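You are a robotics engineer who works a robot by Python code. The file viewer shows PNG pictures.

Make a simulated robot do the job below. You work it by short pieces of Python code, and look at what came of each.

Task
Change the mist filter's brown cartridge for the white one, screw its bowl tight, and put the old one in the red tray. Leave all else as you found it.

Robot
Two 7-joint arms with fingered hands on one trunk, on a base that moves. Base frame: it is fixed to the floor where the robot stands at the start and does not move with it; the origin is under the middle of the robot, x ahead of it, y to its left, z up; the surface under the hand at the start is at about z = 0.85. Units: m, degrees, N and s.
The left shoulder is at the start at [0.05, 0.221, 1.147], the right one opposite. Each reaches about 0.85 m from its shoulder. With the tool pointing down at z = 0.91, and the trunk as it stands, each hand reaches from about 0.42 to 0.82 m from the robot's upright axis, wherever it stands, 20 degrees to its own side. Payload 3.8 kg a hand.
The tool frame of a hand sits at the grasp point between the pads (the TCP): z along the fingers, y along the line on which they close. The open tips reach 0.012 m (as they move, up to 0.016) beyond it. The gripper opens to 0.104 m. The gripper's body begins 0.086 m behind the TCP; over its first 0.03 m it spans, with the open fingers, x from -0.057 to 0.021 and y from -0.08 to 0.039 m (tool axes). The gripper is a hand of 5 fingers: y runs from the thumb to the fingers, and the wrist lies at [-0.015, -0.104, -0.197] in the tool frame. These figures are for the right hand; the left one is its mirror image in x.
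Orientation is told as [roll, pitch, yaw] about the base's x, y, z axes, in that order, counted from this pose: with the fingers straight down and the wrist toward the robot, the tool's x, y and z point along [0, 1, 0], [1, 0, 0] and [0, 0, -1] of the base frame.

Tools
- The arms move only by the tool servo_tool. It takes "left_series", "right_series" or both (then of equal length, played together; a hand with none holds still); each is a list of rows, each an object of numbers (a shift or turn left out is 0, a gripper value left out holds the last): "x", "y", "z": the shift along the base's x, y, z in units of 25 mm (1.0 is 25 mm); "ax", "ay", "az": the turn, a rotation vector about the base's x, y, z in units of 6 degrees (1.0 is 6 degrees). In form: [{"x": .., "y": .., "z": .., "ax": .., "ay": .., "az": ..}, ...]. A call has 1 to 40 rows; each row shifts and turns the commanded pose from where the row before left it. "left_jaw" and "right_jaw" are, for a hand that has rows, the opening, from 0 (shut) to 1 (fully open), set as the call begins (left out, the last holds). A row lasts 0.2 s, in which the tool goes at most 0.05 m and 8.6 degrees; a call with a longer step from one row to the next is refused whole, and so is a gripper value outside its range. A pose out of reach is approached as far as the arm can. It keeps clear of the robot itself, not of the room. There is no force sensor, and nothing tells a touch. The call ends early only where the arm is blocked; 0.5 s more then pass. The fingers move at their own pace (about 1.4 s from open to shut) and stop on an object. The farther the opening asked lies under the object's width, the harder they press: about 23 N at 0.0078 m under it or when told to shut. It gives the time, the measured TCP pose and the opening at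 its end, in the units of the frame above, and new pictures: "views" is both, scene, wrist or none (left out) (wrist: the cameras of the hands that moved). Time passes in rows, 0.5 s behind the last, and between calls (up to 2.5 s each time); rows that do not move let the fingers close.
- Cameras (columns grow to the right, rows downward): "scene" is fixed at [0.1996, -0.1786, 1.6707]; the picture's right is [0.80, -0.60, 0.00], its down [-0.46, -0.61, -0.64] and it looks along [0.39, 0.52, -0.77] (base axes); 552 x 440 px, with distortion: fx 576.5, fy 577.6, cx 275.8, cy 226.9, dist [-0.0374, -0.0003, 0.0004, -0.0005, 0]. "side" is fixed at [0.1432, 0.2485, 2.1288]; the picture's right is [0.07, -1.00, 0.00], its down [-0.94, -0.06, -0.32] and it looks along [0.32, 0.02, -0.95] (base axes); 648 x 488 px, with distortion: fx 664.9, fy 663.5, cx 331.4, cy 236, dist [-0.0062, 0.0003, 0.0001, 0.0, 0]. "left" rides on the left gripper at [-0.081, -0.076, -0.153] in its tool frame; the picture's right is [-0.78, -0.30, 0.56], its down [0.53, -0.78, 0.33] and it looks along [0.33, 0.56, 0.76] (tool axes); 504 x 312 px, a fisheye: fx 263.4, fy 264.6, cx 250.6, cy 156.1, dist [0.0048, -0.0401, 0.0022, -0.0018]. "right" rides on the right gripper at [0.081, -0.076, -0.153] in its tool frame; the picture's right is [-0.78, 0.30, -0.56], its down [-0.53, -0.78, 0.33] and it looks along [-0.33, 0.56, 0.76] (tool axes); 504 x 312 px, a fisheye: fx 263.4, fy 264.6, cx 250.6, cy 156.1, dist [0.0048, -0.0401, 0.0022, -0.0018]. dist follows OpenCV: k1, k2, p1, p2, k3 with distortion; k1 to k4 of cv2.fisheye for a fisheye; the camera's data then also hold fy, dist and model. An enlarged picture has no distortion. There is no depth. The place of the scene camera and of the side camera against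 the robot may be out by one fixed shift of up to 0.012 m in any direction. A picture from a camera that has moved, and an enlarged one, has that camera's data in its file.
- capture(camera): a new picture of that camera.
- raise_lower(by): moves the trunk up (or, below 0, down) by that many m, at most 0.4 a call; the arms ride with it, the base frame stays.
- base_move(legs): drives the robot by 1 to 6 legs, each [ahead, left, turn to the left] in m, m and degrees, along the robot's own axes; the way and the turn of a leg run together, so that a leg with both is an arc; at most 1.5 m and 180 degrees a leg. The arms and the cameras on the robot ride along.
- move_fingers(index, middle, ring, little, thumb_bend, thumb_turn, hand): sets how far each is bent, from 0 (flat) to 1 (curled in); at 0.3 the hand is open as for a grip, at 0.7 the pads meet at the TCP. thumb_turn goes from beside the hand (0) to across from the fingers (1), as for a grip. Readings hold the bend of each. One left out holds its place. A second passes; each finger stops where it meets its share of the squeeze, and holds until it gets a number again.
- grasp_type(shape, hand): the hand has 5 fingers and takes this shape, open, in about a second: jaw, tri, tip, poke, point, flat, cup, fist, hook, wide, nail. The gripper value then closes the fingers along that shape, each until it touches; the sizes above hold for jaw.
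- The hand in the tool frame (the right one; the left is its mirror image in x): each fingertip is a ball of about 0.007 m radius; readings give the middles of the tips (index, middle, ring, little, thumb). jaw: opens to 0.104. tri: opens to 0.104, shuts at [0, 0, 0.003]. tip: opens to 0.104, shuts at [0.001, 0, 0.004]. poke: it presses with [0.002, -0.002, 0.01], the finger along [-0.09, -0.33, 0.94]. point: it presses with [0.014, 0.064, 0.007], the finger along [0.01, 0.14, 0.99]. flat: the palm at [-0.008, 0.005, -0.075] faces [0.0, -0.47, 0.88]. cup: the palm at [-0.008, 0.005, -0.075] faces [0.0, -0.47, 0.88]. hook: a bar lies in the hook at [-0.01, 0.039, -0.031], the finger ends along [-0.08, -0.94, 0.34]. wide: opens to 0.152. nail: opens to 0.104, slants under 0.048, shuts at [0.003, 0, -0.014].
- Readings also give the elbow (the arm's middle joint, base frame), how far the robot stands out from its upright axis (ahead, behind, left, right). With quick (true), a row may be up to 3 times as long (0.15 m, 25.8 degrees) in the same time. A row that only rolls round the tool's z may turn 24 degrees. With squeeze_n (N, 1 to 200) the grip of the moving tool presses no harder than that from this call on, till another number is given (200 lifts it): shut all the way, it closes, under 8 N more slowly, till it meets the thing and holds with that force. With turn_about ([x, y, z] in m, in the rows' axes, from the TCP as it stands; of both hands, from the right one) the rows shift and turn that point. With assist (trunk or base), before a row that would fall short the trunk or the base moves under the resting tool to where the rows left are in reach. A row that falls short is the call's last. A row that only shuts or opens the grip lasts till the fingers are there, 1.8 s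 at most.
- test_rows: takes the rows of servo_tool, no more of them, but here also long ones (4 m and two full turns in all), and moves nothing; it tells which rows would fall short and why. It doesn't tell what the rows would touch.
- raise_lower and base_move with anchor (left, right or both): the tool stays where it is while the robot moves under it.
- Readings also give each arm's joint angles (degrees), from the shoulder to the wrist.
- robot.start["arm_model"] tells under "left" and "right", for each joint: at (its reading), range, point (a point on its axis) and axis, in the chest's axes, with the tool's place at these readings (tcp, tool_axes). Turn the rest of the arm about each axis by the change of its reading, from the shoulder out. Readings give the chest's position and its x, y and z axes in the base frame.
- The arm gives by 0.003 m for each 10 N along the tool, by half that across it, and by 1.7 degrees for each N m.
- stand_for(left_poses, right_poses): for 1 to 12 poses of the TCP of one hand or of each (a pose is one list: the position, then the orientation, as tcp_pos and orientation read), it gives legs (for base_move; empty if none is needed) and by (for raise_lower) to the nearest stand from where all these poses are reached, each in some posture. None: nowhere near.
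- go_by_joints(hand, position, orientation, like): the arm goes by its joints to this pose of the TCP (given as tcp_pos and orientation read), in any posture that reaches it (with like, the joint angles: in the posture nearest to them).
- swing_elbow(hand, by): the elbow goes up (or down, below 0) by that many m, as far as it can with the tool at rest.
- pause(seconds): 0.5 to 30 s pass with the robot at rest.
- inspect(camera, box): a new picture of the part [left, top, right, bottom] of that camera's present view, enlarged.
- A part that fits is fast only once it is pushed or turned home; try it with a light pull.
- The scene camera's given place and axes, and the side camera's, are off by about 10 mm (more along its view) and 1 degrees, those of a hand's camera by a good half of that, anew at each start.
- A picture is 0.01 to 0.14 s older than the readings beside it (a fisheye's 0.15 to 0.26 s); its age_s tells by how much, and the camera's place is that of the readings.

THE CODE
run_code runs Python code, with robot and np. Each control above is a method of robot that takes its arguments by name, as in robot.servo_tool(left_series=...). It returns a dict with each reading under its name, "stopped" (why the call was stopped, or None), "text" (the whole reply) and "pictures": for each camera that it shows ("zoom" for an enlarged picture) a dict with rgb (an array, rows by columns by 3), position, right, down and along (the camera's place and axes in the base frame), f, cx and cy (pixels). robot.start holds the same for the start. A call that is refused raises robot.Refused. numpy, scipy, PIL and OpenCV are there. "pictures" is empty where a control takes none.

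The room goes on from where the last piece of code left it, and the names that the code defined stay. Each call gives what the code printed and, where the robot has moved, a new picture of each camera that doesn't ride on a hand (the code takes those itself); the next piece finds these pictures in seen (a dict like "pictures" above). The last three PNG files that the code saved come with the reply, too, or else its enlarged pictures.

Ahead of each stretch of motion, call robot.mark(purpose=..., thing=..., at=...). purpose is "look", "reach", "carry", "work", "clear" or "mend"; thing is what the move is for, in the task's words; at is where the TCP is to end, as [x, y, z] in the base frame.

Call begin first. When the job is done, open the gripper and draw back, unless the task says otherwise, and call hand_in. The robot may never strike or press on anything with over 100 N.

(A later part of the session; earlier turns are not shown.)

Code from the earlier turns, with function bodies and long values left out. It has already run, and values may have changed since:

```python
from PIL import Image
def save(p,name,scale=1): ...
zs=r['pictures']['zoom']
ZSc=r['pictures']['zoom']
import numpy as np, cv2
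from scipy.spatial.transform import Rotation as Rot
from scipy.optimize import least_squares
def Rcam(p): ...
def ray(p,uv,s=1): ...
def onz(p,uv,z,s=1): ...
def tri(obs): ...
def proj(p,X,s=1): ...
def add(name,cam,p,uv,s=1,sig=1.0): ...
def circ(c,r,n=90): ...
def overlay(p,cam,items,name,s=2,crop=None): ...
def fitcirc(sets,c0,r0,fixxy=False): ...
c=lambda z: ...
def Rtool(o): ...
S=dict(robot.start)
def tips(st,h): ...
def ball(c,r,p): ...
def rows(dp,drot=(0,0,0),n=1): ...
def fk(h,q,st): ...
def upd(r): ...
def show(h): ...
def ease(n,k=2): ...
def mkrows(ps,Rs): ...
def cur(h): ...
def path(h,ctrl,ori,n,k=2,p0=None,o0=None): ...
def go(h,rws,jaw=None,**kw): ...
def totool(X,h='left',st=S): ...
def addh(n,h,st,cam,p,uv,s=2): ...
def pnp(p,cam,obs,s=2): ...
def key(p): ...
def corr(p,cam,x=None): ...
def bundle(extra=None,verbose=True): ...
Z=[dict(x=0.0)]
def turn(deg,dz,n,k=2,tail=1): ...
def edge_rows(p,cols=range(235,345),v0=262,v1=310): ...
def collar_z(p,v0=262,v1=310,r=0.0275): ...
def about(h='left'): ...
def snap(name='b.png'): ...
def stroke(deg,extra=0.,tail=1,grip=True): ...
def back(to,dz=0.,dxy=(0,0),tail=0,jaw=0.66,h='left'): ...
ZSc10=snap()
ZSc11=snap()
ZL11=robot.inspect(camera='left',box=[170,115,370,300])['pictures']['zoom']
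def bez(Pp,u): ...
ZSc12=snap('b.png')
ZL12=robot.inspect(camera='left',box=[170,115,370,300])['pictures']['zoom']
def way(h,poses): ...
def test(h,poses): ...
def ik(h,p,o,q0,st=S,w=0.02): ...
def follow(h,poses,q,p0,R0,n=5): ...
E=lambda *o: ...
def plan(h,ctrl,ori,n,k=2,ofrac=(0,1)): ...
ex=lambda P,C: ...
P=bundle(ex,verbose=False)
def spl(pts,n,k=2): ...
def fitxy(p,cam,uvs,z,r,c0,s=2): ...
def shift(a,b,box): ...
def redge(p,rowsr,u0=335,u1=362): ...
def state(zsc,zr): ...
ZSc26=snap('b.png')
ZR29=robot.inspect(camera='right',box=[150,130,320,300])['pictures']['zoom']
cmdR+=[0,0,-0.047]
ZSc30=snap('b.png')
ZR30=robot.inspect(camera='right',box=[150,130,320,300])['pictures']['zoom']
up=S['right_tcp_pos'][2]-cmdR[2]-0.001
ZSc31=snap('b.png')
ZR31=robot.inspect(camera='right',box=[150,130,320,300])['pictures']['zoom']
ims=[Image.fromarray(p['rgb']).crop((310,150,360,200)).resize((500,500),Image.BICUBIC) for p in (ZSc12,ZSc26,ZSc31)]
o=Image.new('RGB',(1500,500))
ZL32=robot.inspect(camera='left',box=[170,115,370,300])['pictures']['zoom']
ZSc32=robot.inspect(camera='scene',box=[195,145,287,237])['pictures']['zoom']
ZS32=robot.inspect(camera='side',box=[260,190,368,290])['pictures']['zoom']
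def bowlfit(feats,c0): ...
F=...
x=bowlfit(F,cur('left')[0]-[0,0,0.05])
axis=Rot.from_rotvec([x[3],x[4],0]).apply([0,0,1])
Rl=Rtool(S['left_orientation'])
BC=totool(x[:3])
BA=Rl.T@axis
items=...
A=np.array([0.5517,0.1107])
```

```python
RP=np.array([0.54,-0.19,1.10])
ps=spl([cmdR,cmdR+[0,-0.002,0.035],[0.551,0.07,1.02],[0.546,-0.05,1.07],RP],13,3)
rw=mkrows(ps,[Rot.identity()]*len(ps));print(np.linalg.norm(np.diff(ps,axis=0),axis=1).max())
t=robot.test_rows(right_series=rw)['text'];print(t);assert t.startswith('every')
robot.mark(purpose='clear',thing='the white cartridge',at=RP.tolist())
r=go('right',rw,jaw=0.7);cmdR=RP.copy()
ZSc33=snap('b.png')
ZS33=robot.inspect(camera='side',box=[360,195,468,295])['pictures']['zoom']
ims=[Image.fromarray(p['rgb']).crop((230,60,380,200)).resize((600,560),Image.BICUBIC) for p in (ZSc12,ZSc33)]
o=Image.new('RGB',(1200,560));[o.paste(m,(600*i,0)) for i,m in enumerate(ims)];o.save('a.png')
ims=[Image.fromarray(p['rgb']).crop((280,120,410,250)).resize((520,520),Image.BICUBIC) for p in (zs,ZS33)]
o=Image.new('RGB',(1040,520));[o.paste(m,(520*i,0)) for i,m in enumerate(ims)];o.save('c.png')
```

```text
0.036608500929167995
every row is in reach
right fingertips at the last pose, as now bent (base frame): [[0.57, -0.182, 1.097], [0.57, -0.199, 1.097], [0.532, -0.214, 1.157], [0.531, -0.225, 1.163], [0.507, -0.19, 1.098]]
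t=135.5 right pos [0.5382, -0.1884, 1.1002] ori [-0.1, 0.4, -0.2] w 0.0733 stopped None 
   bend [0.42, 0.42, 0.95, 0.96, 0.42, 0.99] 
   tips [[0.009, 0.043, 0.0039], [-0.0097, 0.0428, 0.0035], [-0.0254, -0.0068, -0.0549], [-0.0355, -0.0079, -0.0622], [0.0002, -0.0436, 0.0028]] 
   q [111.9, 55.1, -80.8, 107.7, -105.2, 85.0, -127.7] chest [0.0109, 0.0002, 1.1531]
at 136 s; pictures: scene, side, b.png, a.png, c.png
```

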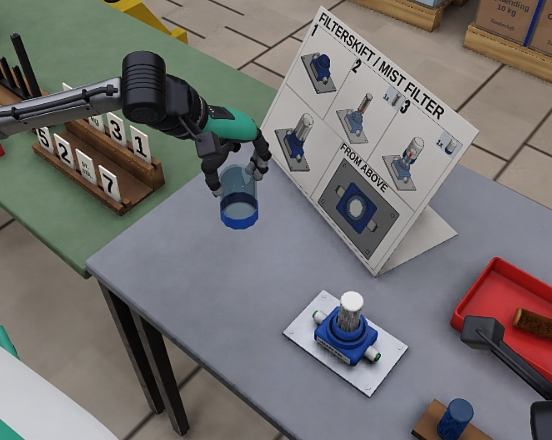

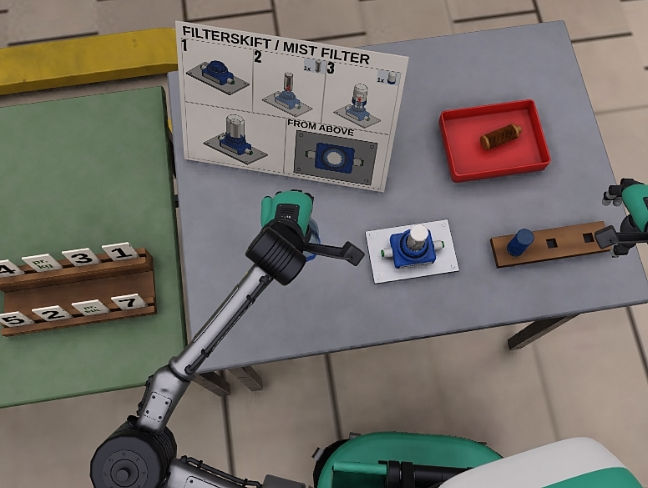

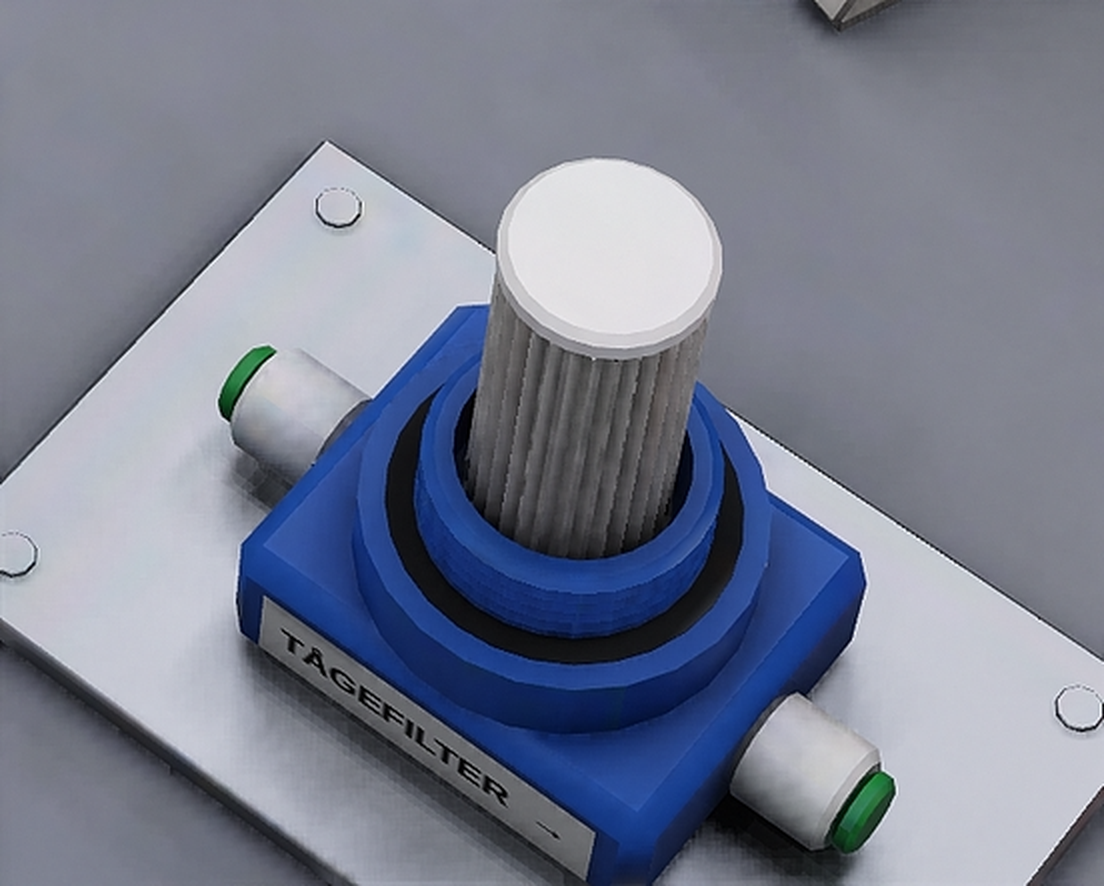

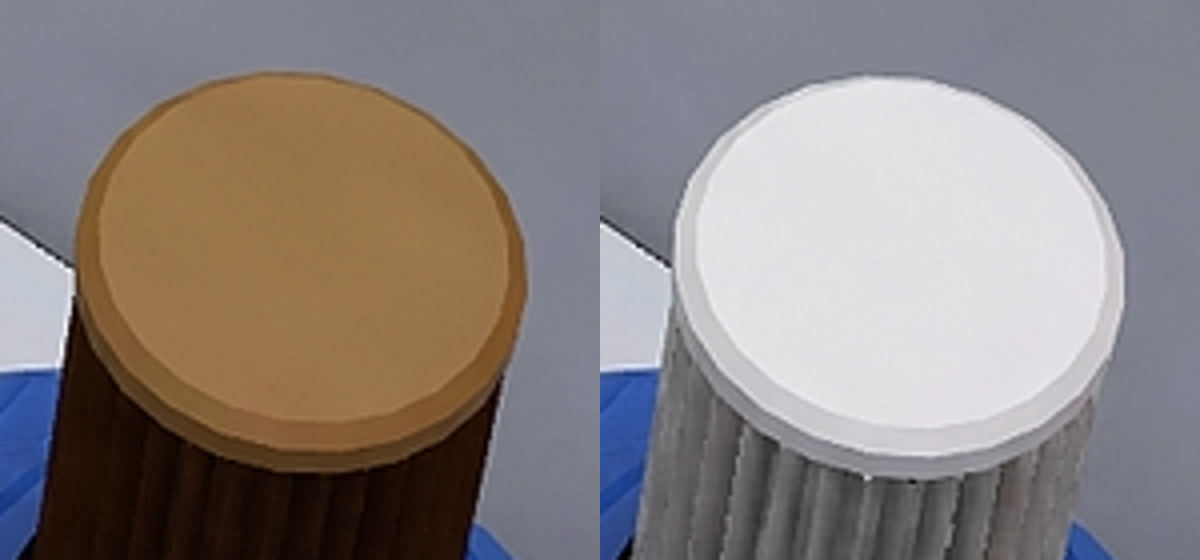

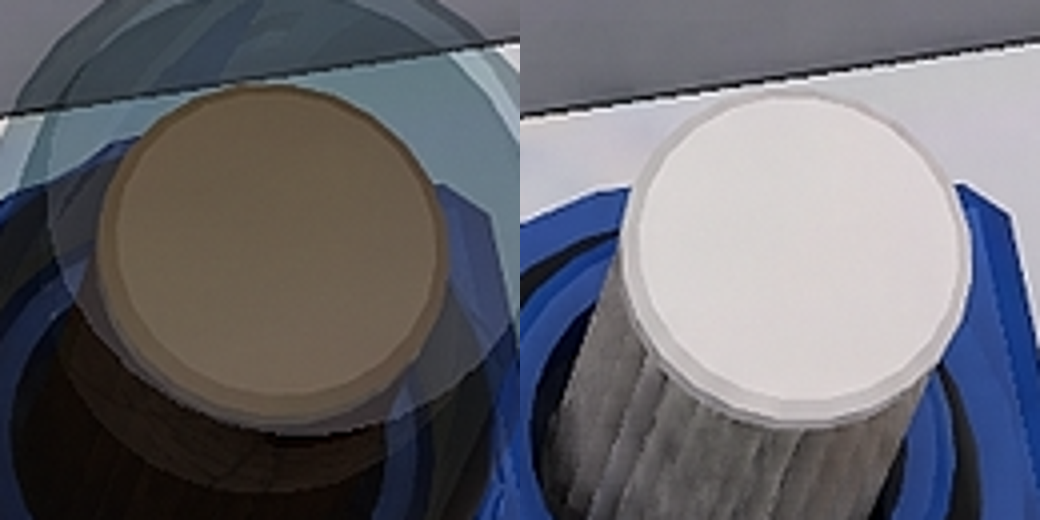

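```python
cmdL=np.array([0.4999,0.3198,1.0758])
Y0=95.
off=Rtool([0,0,Y0])@np.array([-0.0023,-0.0007,0])
PB=np.r_[A-off[:2],0.993];print(PB)
ps=spl([cmdL,[0.53,0.2,1.085],[PB[0]-0.002,PB[1]+0.02,1.075],[PB[0],PB[1],1.05],PB],19,3)
yw=np.r_[0,ease(14,2)*Y0,[Y0]*5]
rw=mkrows(ps,[Rot.from_euler('z',y,degrees=True) for y in yw]);print(np.c_[ps,yw],np.diff(yw).max())
t=robot.test_rows(left_series=rw+rows([0,0,-0.014])+turn(-240,-0.002,12,2,0))['text'];print(t)
assert t.startswith('every')
robot.mark(purpose='carry',thing="the mist filter's bowl",at=[PB[0],PB[1],0.98])
r=go('left',rw+Z*2);cmdL=PB.copy();S34=dict(S)
print([l for l in r['text'].split('\n') if 'allow' in l])
ZSc34=snap('b.png');ZL34=robot.inspect(camera='left',box=[170,115,370,300])['pictures']['zoom']
zc=S['left_tcp_pos'][2]-0.0526
items=[(circ(np.r_[A,zc],0.0278),'red'),(circ(np.r_[A,zc-0.0219],0.0278),'red'),(circ(np.r_[A,0.9683],0.015),'lime')]
overlay(ZSc34,'scene',items,'b.png');overlay(ZL34,'left',items,'a.png')
```

```text
[0.5493 0.1112 0.993 ]
[[ 0.4999  0.3198  1.0758  0.    ]
 [ 0.501   0.3155  1.0767  2.6389]
 [ 0.5031  0.307   1.0783  7.9167]
 [ 0.5063  0.2941  1.0803 15.8333]
 [ 0.5107  0.2769  1.0823 23.75  ]
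 [ 0.515   0.2595  1.0837 31.6667]
 [ 0.5194  0.2422  1.0845 39.5833]
 [ 0.5238  0.2248  1.0849 47.5   ]
 [ 0.5281  0.2075  1.085  55.4167]
 [ 0.5326  0.1901  1.0848 63.3333]
 [ 0.5374  0.1729  1.0835 71.25  ]
 [ 0.5421  0.1558  1.0811 79.1667]
 [ 0.5461  0.1388  1.0774 87.0833]
 [ 0.5483  0.123   1.0697 92.3611]
 [ 0.5492  0.1124  1.0555 95.    ]
 [ 0.5493  0.1112  1.0378 95.    ]
 [ 0.5493  0.1112  1.0199 95.    ]
 [ 0.5493  0.1112  1.0064 95.    ]
 [ 0.5493  0.1112  0.9975 95.    ]
 [ 0.5493  0.1112  0.993  95.    ]] 7.916666666666671
every row is in reach
left fingertips at the last pose, as now bent (base frame): [[0.519, 0.1, 0.974], [0.531, 0.087, 0.973], [0.567, 0.093, 1.044], [0.575, 0.084, 1.049], [0.575, 0.129, 0.975]]
t=139.8 left pos [0.5504, 0.1109, 0.9914] ori [0.0, 0.1, 95.2] w 0.0419 stopped None 
   bend [0.52, 0.53, 1.0, 1.0, 0.55, 1.0] 
   tips [[-0.009, 0.031, 0.0045], [0.0088, 0.0292, 0.0039], [0.0255, -0.0041, -0.066], [0.0369, -0.006, -0.0705], [0.0019, -0.0315, 0.0031]] 
   q [123.2, 8.9, -120.3, 70.9, 102.4, -106.9, 145.9] chest [0.0119, 0.0001, 1.1508]
["left joints allow a turn about the tool's z of: [250.0, -50.0]"]
at 140 s; pictures: scene, side, b.png, a.png
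```

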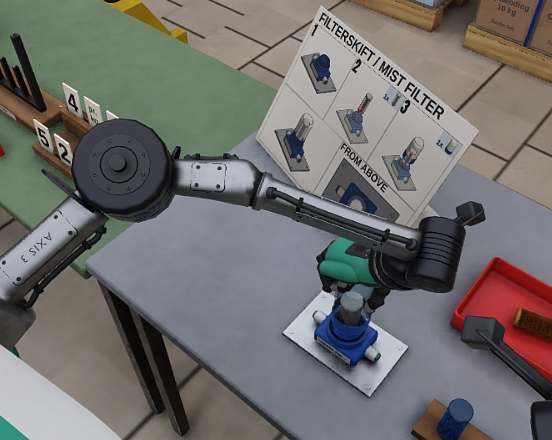

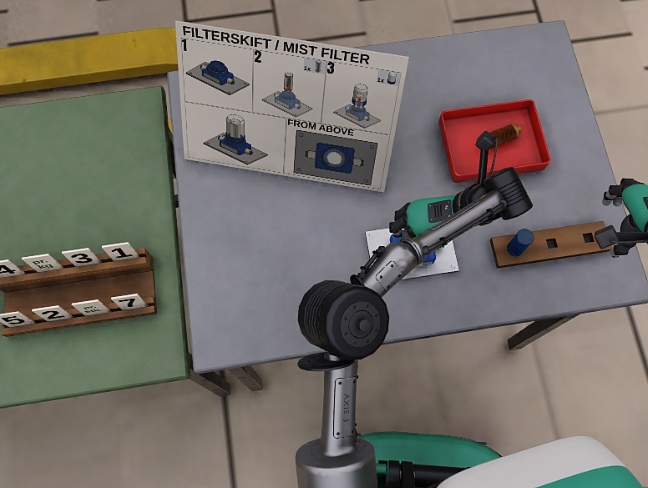

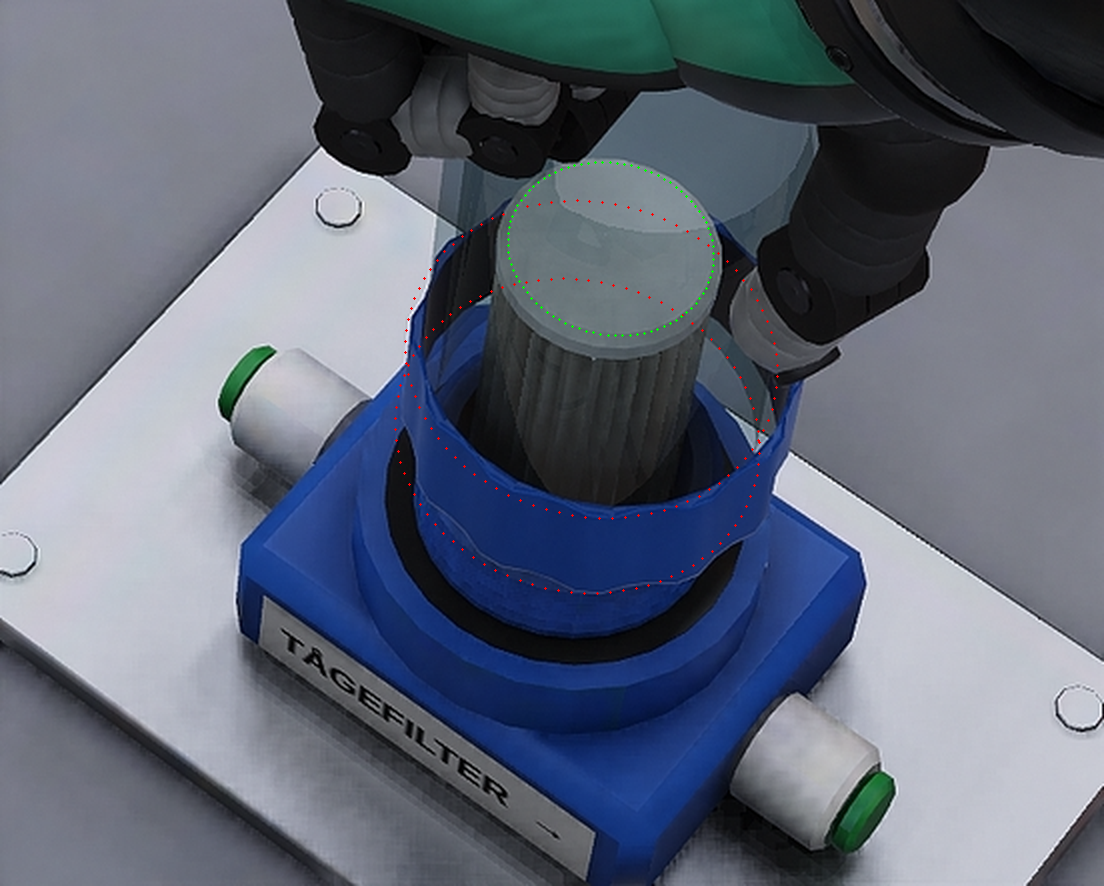

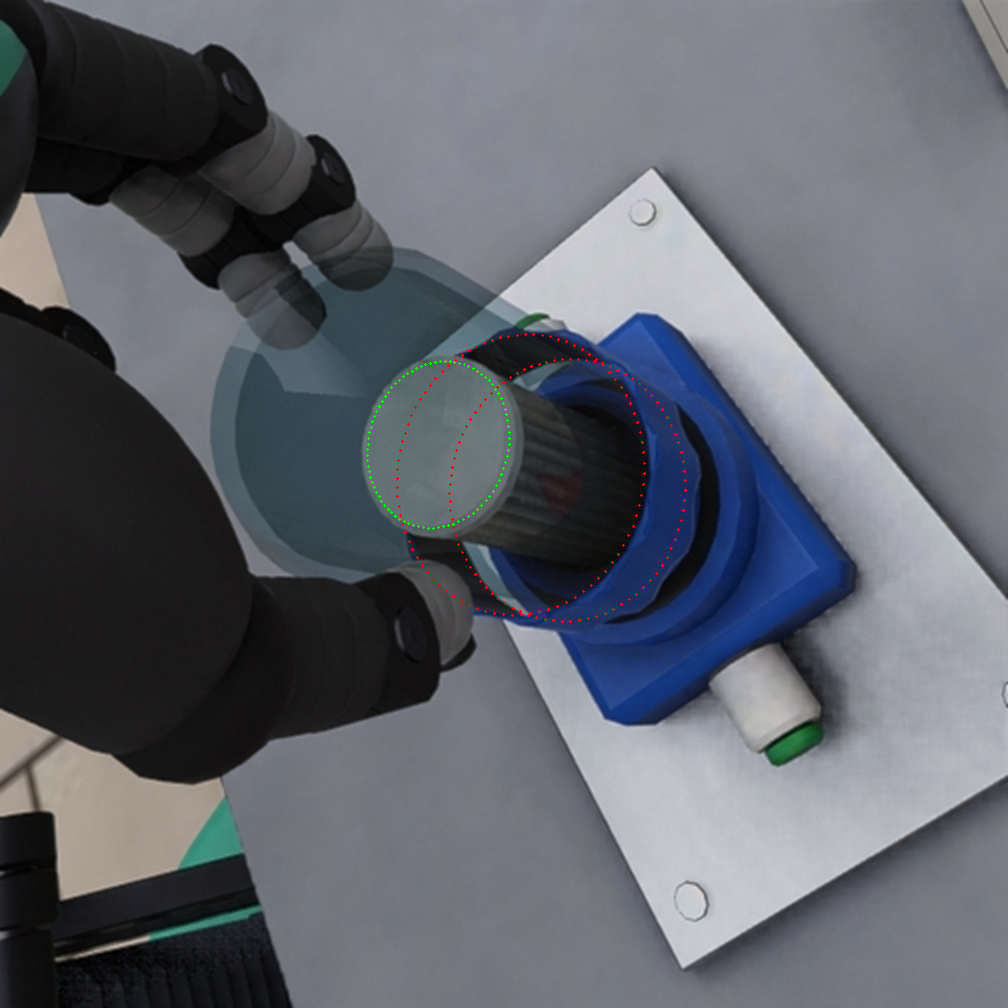

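```python
save(ZSc34,'b.png',2);save(ZL34,'a.png',2)
F=[(ZSc34,'scene','ct',[(421,345),(428,385),(460,440),(520,483),(600,505),(680,498),(740,468),(775,425),(430,285),(465,240),(735,245)]),
(ZSc34,'scene','cb',[(450,320),(480,298),(720,345),(750,385)]),
(ZSc34,'scene','sil',[(441,170),(435,240),(818,140)]),
(ZL34,'left','ct',[(648,450),(640,395),(612,358),(640,530),(600,590),(545,617),(500,336),(555,333),(412,545),(465,353)]),
(ZL34,'left','cb',[(505,380),(570,358),(465,560),(500,605)]),
(ZL34,'left','sil',[(211,430),(224,370),(234,525),(290,572),(410,248),(480,284)])]
x=bowlfit(F,cur('left')[0]-[0,0,0.05]);axis=Rot.from_rotvec([x[3],x[4],0]).apply([0,0,1]);print(x,'tilt',np.degrees(x[3:5]))
print('mouth',x[:3]-axis*x[6],'off',(x[:3]-axis*x[6])[:2]-A,'in tool',totool(x[:3]))
for k,uv in (('bFL',(642,212)),('bFR',(691,900))): print(k,proj(corr(ZL34,'left'),P[k],2),uv)
```

```text
res [-2.  -1.3 -0.4 -1.2 -1.5 -0.8  0.2  0.2 -0.9 -1.6  2.3  0.2  0.5 -4.8
 -3.7 -1.3 -3.  -9.5 -0.3  4.7  4.5  2.5  4.1  3.   0.8  1.5 -0.3  0.2
  3.1  1.4  1.7  2.9  1.8 -0.5  2.6 -1.8 -1.6 -1.2  0.6  0.7 -0.6]
sd mm [0.0736 0.0838 0.2024] deg [0.1639 0.157 ]
[ 0.5532  0.11    0.9406 -0.0113  0.0095  0.0278  0.0224  0.0631] tilt [-0.6481  0.5416]
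mouth [0.5529 0.1097 0.9182] off [ 0.0012 -0.001 ] in tool [-0.0027 -0.0011  0.0508]
bFL [[641.6252 212.4206]] (642, 212)
bFR [[1024.0979  701.7479]] (691, 900)
at 140 s; pictures: b.png, a.png
```

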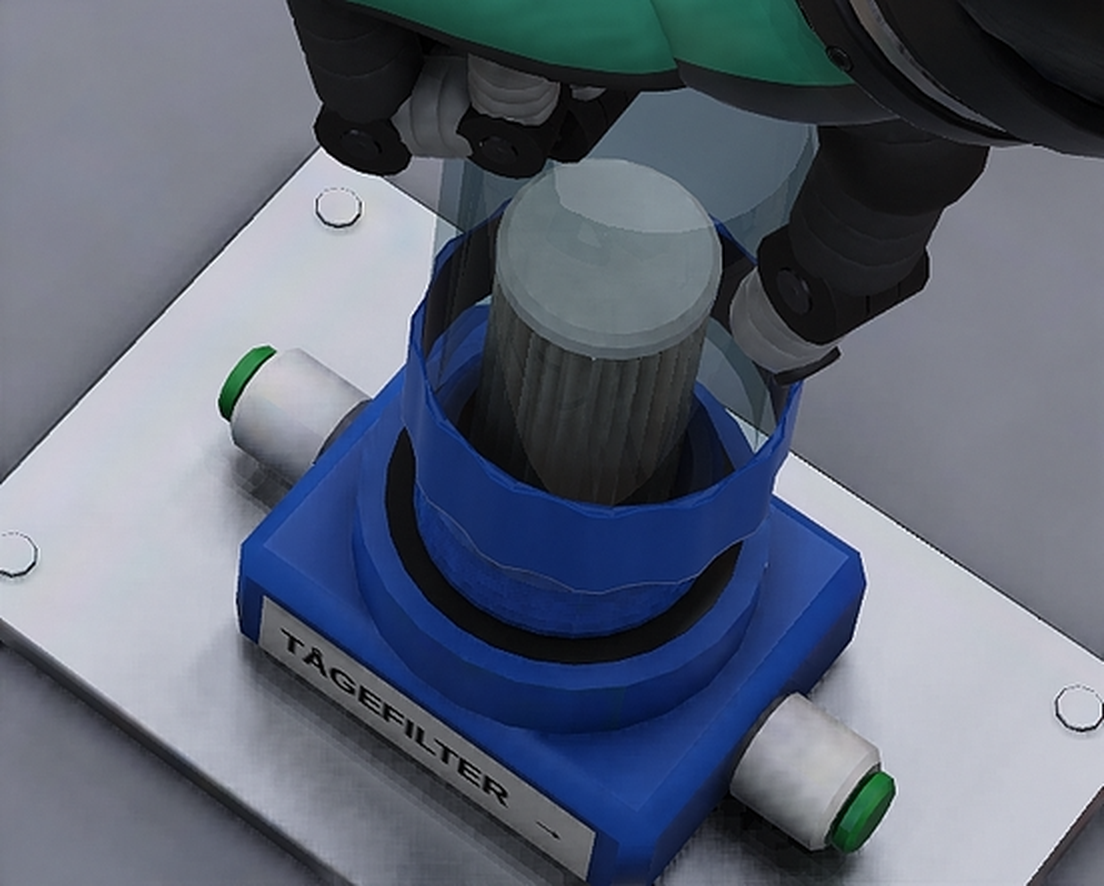

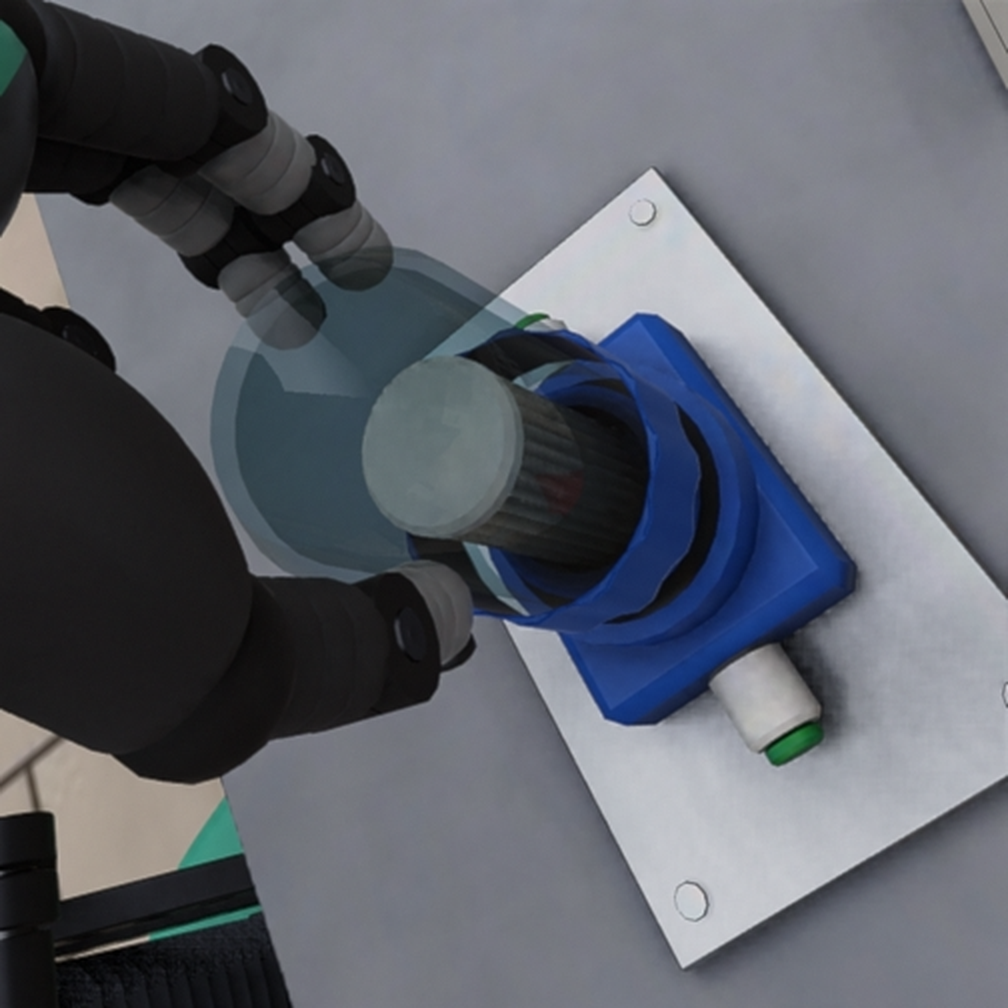

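```python
rw=[dict(x=-0.0007/.025,y=0.0006/.025,z=-0.002/.025),dict(x=-0.0005/.025,y=0.0003/.025,z=-0.003/.025)]+[dict(z=-v/25) for v in (3.5,3,2,1)]
r=go('left',rw+Z*2);cmdL+=[-0.0012,0.0009,-0.0145];print(cmdL)
ZSc35=snap('b.png');print(collar_z(ZSc35,230,300))
ZL35=robot.inspect(camera='left',box=[170,115,370,300])['pictures']['zoom']
zc=0.9280
items=[(circ(np.r_[A,zc],0.0278),'red')]
overlay(ZSc35,'scene',items,'b.png');overlay(ZL35,'left',items,'a.png')
```

```text
t=141.5 left pos [0.5484, 0.1103, 0.9796] ori [-0.1, -0.2, 95.1] w 0.0418 stopped None 
   bend [0.52, 0.53, 1.0, 1.0, 0.55, 1.0] 
   tips [[-0.0092, 0.0299, 0.0038], [0.0088, 0.0292, 0.0039], [0.0255, -0.0041, -0.066], [0.0369, -0.006, -0.0705], [0.0008, -0.0339, 0.0033]] 
   q [122.0, 9.0, -120.6, 71.7, 101.7, -106.1, 146.9] chest [0.0114, -0.0001, 1.1509]
[0.5481 0.1121 0.9785]
(np.float64(0.9280699749613757), array([0.928 , 0.9282]))
at 142 s; pictures: scene, side, b.png, a.png
```

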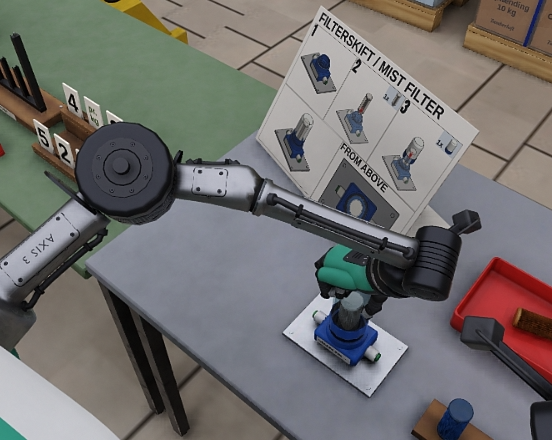

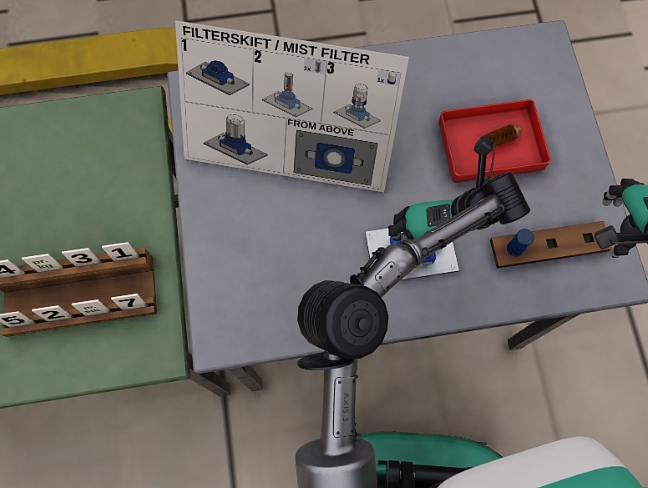

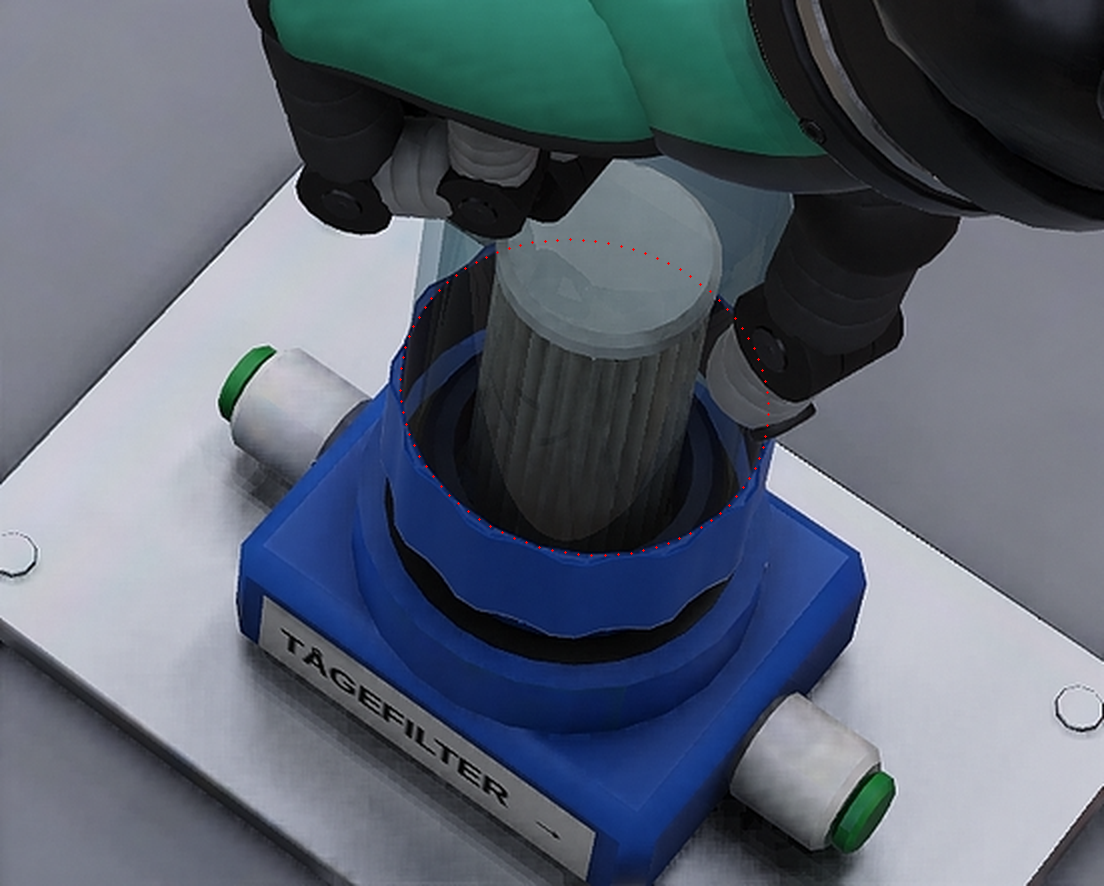

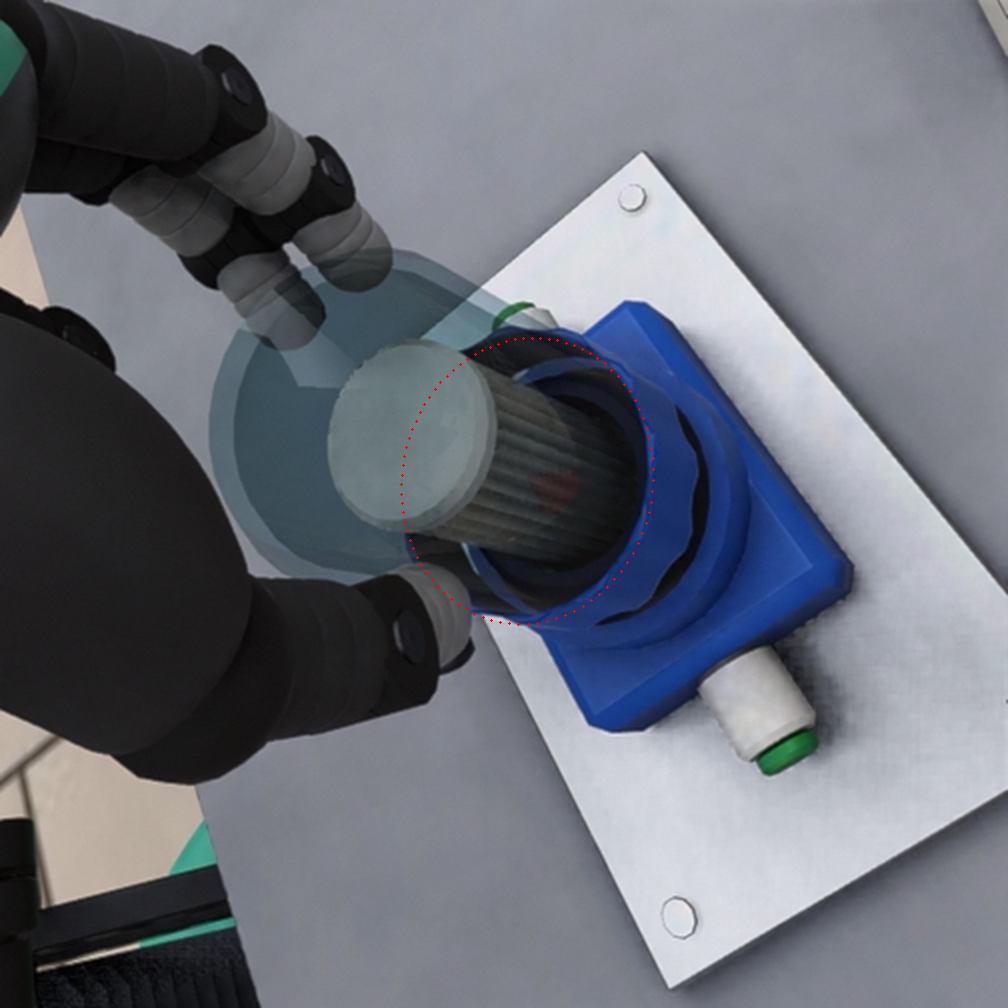

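```python
robot.mark(purpose='work',thing="the mist filter's bowl",at=[0.5517,0.1107,0.962])
rw=turn(-240,-0.0028,31,2,1)
t=robot.test_rows(left_series=rw)['text'];print(t);assert t.startswith('every')
ta=np.array([0.003,-0.0007,0])
r=go('left',rw,turn_about=ta.tolist())
cmdL=cmdL+ta-Rot.from_euler('z',-240,degrees=True).apply(ta)+[0,0,-0.0028];print(cmdL)
ZSc36=snap('b.png');print(collar_z(ZSc36,235,300))
ZL36=robot.inspect(camera='left',box=[170,115,370,300])['pictures']['zoom'];save(ZL36,'a.png',2)
```

```text
every row is in reach
left fingertips at the last pose, as now bent (base frame): [[0.518, 0.102, 0.972], [0.529, 0.088, 0.972], [0.566, 0.094, 1.042], [0.574, 0.085, 1.047], [0.576, 0.13, 0.973]]
t=148.4 left pos [0.5515, 0.1075, 0.9778] ori [0.3, -0.2, -145.0] w 0.0422 stopped None 
   bend [0.52, 0.53, 1.0, 1.0, 0.55, 1.0] 
   tips [[-0.0094, 0.0305, 0.0047], [0.0088, 0.0292, 0.0039], [0.0255, -0.0041, -0.066], [0.0369, -0.006, -0.0705], [-0.0001, -0.0331, 0.0029]] 
   q [102.3, 15.8, -94.7, 41.6, 129.1, -107.6, -113.8] chest [0.0107, 0.0003, 1.1543]
[0.552  0.1084 0.9757]
(np.float64(0.9260117320503178), array([0.9259, 0.9261]))
at 148 s; pictures: scene, side, b.png, a.png
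```

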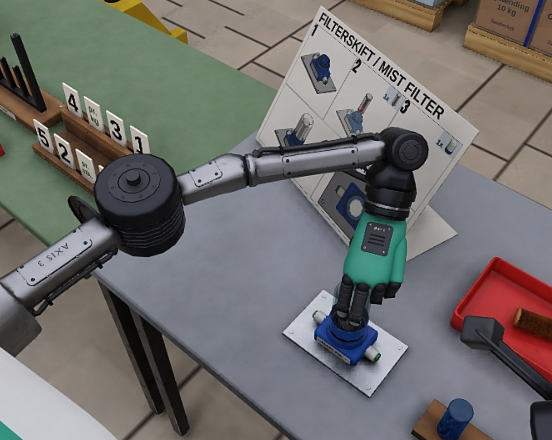

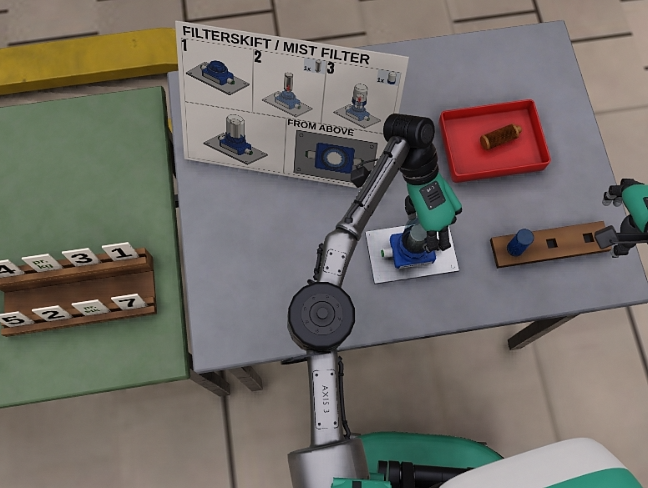

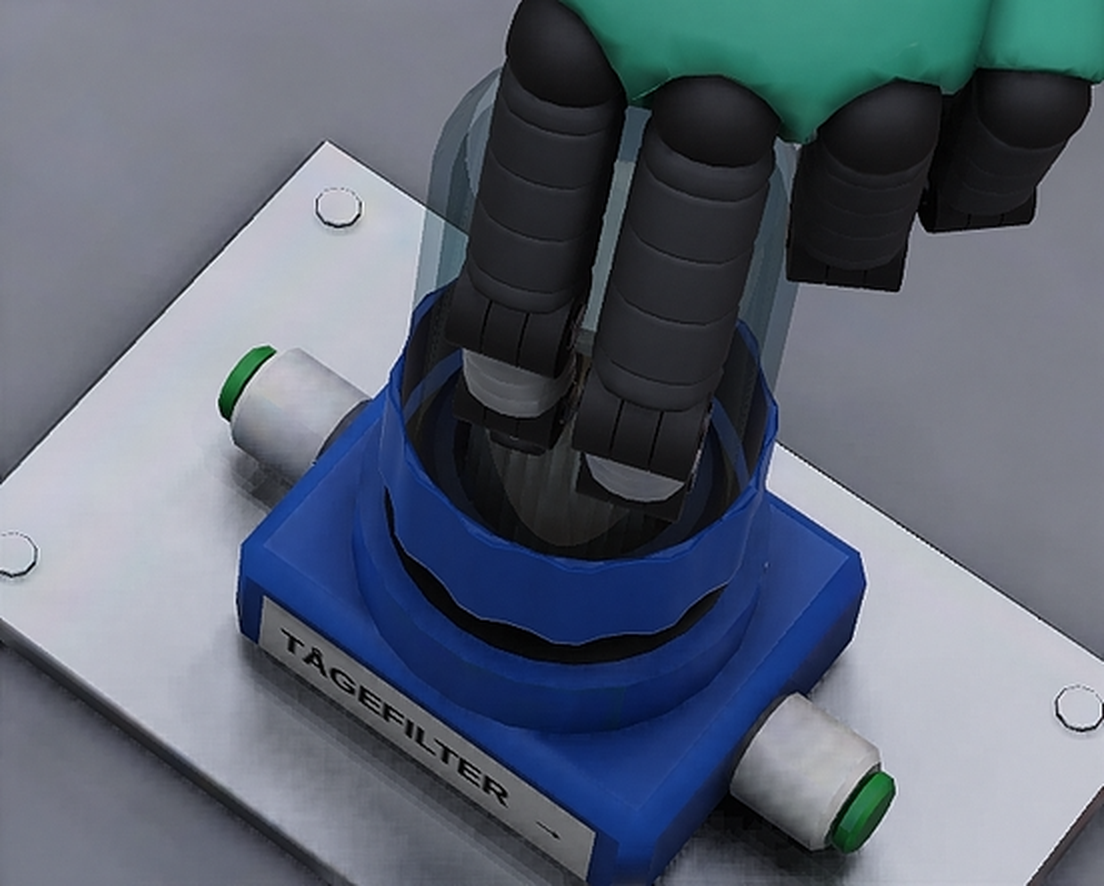

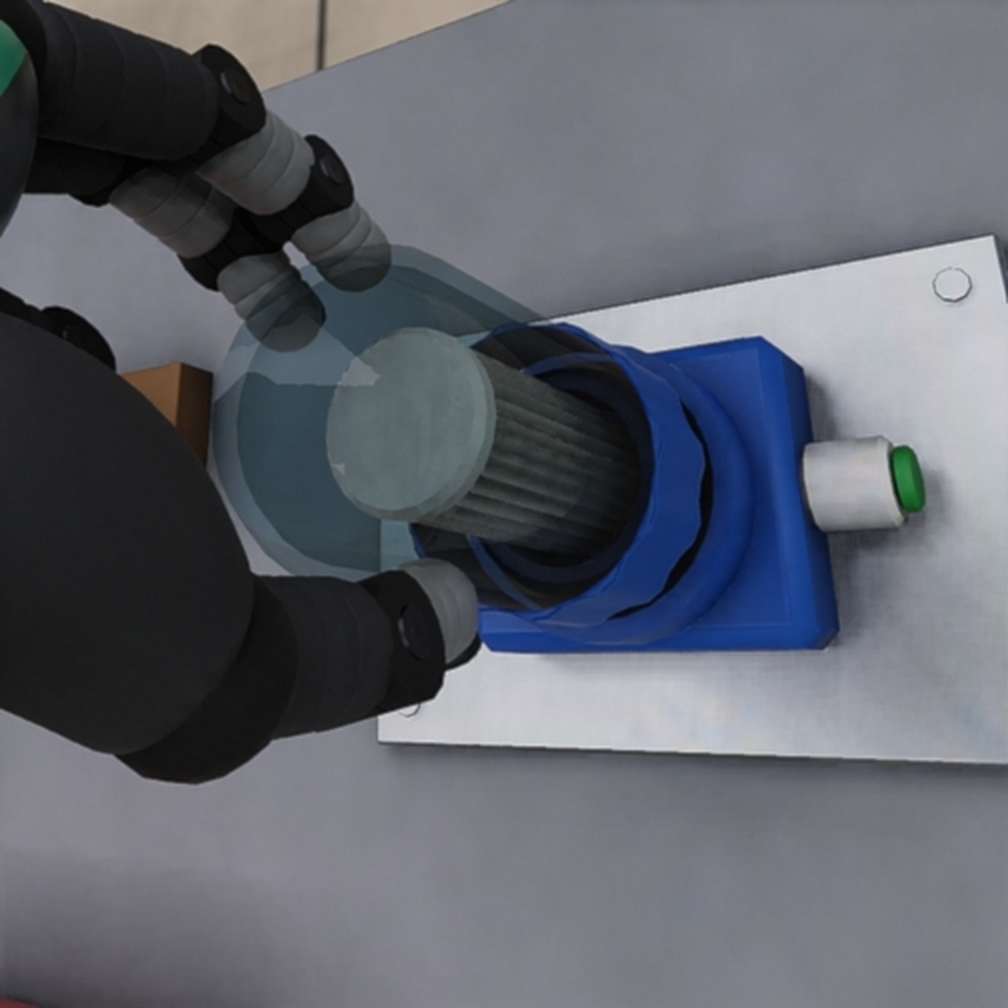

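```python
d=np.array([0.5519,0.1110])-cmdL[:2]
r=back(95,-0.0025,d);cmdL+=[d[0],d[1],-0.0025]
assert S['stopped'] is None and np.linalg.norm(cur('left')[0][:2]-A)<0.003
r=stroke(-238,0,tail=0);cmdL[2]-=0.003*238/360
z=collar_z(snap('b.png'),240,305);print(z)
assert S['stopped'] is None and abs(z[0]-0.9240)<0.0005
r=back(95)
assert S['stopped'] is None and np.linalg.norm(cur('left')[0][:2]-A)<0.003
r=stroke(-238,0,tail=0);cmdL[2]-=0.003*238/360
ZSc38=snap('b.png');print(collar_z(ZSc38,250,310),cmdL)
```

```text
t=152.7 left pos [0.5512, 0.1104, 0.9731] ori [-0.1, 0.1, 95.2] w 0.0686 stopped None 
   bend [0.43, 0.44, 0.95, 0.96, 0.44, 0.99] 
   tips [[-0.0093, 0.0417, 0.0046], [0.0093, 0.0413, 0.0034], [0.0253, -0.0062, -0.0545], [0.0367, -0.0082, -0.062], [0.0001, -0.0416, 0.0025]] 
   q [118.9, 9.1, -119.0, 70.3, 99.2, -106.3, 146.9] chest [0.0104, -0.0012, 1.1566]
t=160.3 left pos [0.5507, 0.1108, 0.9709] ori [0.3, -0.1, -142.9] w 0.0435 stopped None 
   bend [0.51, 0.52, 1.0, 1.0, 0.55, 1.0] 
   tips [[-0.009, 0.0304, 0.0039], [0.0091, 0.0302, 0.0039], [0.0242, -0.0037, -0.0654], [0.0369, -0.0048, -0.0703], [-0.0003, -0.0319, 0.0028]] 
   q [102.1, 17.6, -94.9, 44.1, 129.5, -105.7, -111.8] chest [0.0113, 0.0017, 1.154]
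(np.float64(0.924013195799182), array([0.9239, 0.9241]))
t=164.6 left pos [0.5519, 0.1097, 0.9705] ori [0.0, 0.0, 95.0] w 0.0704 stopped None 
   bend [0.43, 0.43, 0.95, 0.96, 0.43, 0.99] 
   tips [[-0.0093, 0.0423, 0.0039], [0.0087, 0.0426, 0.0047], [0.0255, -0.0072, -0.0547], [0.0359, -0.0081, -0.0602], [0.0003, -0.0417, 0.0025]] 
   q [119.4, 8.5, -120.0, 70.1, 99.8, -105.6, 146.6] chest [0.0104, -0.0003, 1.1547]
t=172.4 left pos [0.55, 0.1107, 0.969] ori [0.3, -0.1, -143.0] w 0.0439 stopped None 
   bend [0.52, 0.52, 1.0, 1.0, 0.55, 1.0] 
   tips [[-0.009, 0.0315, 0.0038], [0.0087, 0.0313, 0.0041], [0.0248, -0.0041, -0.0647], [0.0376, -0.006, -0.0715], [-0.0004, -0.0332, 0.0025]] 
   q [101.4, 17.9, -94.5, 44.5, 129.0, -105.2, -111.9] chest [0.0106, 0.0, 1.1543]
(np.float64(0.9220471578233952), array([0.9219, 0.9222])) [0.5519 0.111  0.9692]
at 172 s; pictures: scene, side, b.png
```

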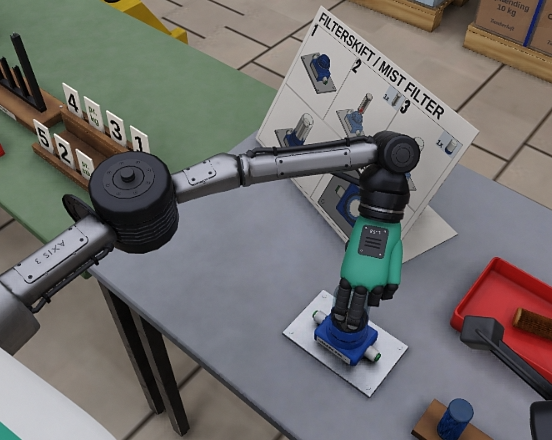

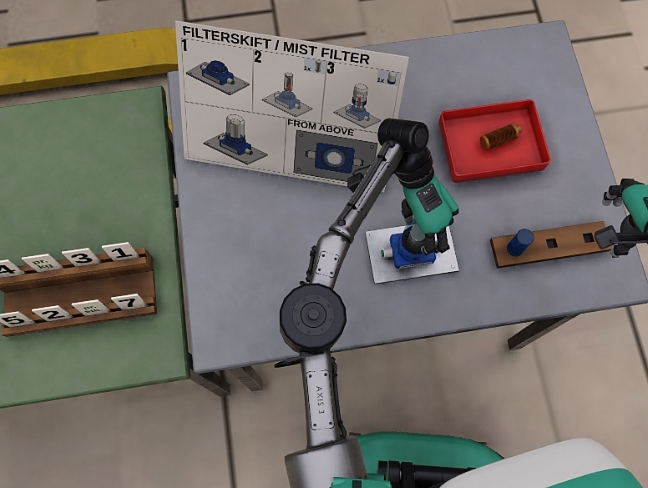

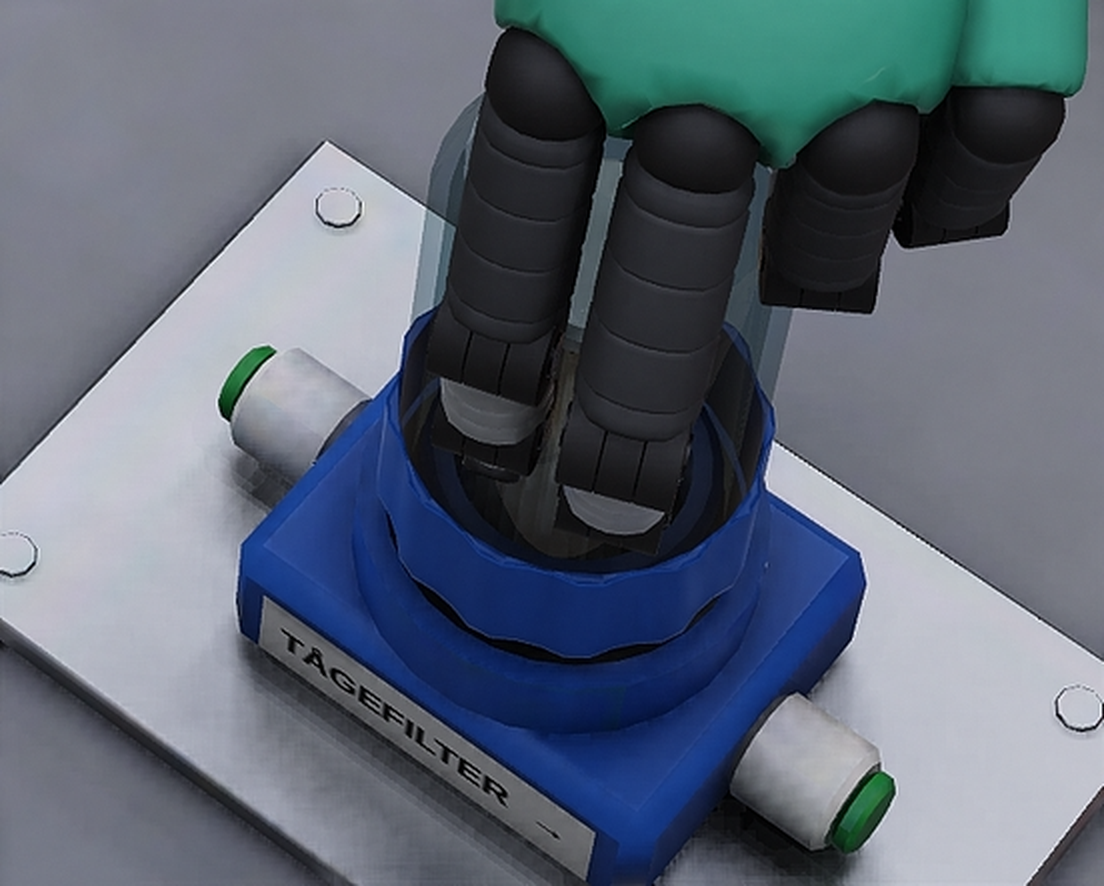

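```python
for ze in (0.92038,0.91872):
    r=back(57,0,(0.0002,0.0001))
    assert S['stopped'] is None and np.linalg.norm(cur('left')[0][:2]-A)<0.003
    r=stroke(-200,0,tail=0);cmdL[2]-=0.003*200/360
    ZSc39=snap('b.png');z=collar_z(ZSc39,255,315);print(z)
    assert S['stopped'] is None and abs(z[0]-ze)<0.0005
```

```text
t=176.3 left pos [0.5512, 0.1106, 0.9663] ori [0.1, 0.3, 57.2] w 0.0694 stopped None 
   bend [0.43, 0.44, 0.95, 0.96, 0.43, 0.99] 
   tips [[-0.0079, 0.042, 0.0039], [0.0085, 0.041, 0.0041], [0.025, -0.0064, -0.0554], [0.0354, -0.0075, -0.0619], [0.0002, -0.043, 0.0029]] 
   q [125.0, 20.0, -119.4, 92.5, 84.1, -90.8, 123.9] chest [0.0116, 0.0003, 1.1498]
t=182.9 left pos [0.5508, 0.1108, 0.9657] ori [0.0, 0.0, -143.1] w 0.0432 stopped None 
   bend [0.52, 0.52, 1.0, 1.0, 0.55, 1.0] 
   tips [[-0.0091, 0.0299, 0.0032], [0.0081, 0.0311, 0.0046], [0.0262, -0.0055, -0.0648], [0.0377, -0.0042, -0.0707], [-0.0011, -0.0312, 0.003]] 
   q [102.1, 17.7, -95.7, 44.4, 129.7, -105.3, -112.1] chest [0.0099, 0.0011, 1.1503]
(np.float64(0.9203409925643906), array([0.9203, 0.9205]))
t=186.9 left pos [0.5509, 0.1095, 0.9647] ori [0.1, 0.3, 56.9] w 0.0706 stopped None 
   bend [0.43, 0.43, 0.95, 0.96, 0.43, 0.99] 
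   tips [[-0.0088, 0.0419, 0.0046], [0.0088, 0.0415, 0.005], [0.0244, -0.0071, -0.0556], [0.0356, -0.0077, -0.0623], [-0.0007, -0.0433, 0.0027]] 
   q [123.0, 20.3, -118.3, 92.4, 82.3, -91.4, 124.1] chest [0.0103, -0.0011, 1.1546]
t=193.6 left pos [0.5514, 0.1103, 0.9638] ori [0.4, 0.0, -143.1] w 0.0436 stopped None 
   bend [0.52, 0.52, 1.0, 1.0, 0.55, 1.0] 
   tips [[-0.0092, 0.0304, 0.0037], [0.0088, 0.0306, 0.0045], [0.0247, -0.004, -0.0665], [0.0372, -0.005, -0.0699], [0.0, -0.0333, 0.0028]] 
   q [101.5, 18.0, -94.6, 44.9, 128.8, -105.0, -111.9] chest [0.0107, 0.0007, 1.1505]
(np.float64(0.9187394739716004), array([0.9186, 0.9188]))
at 194 s; pictures: scene, side, b.png
```

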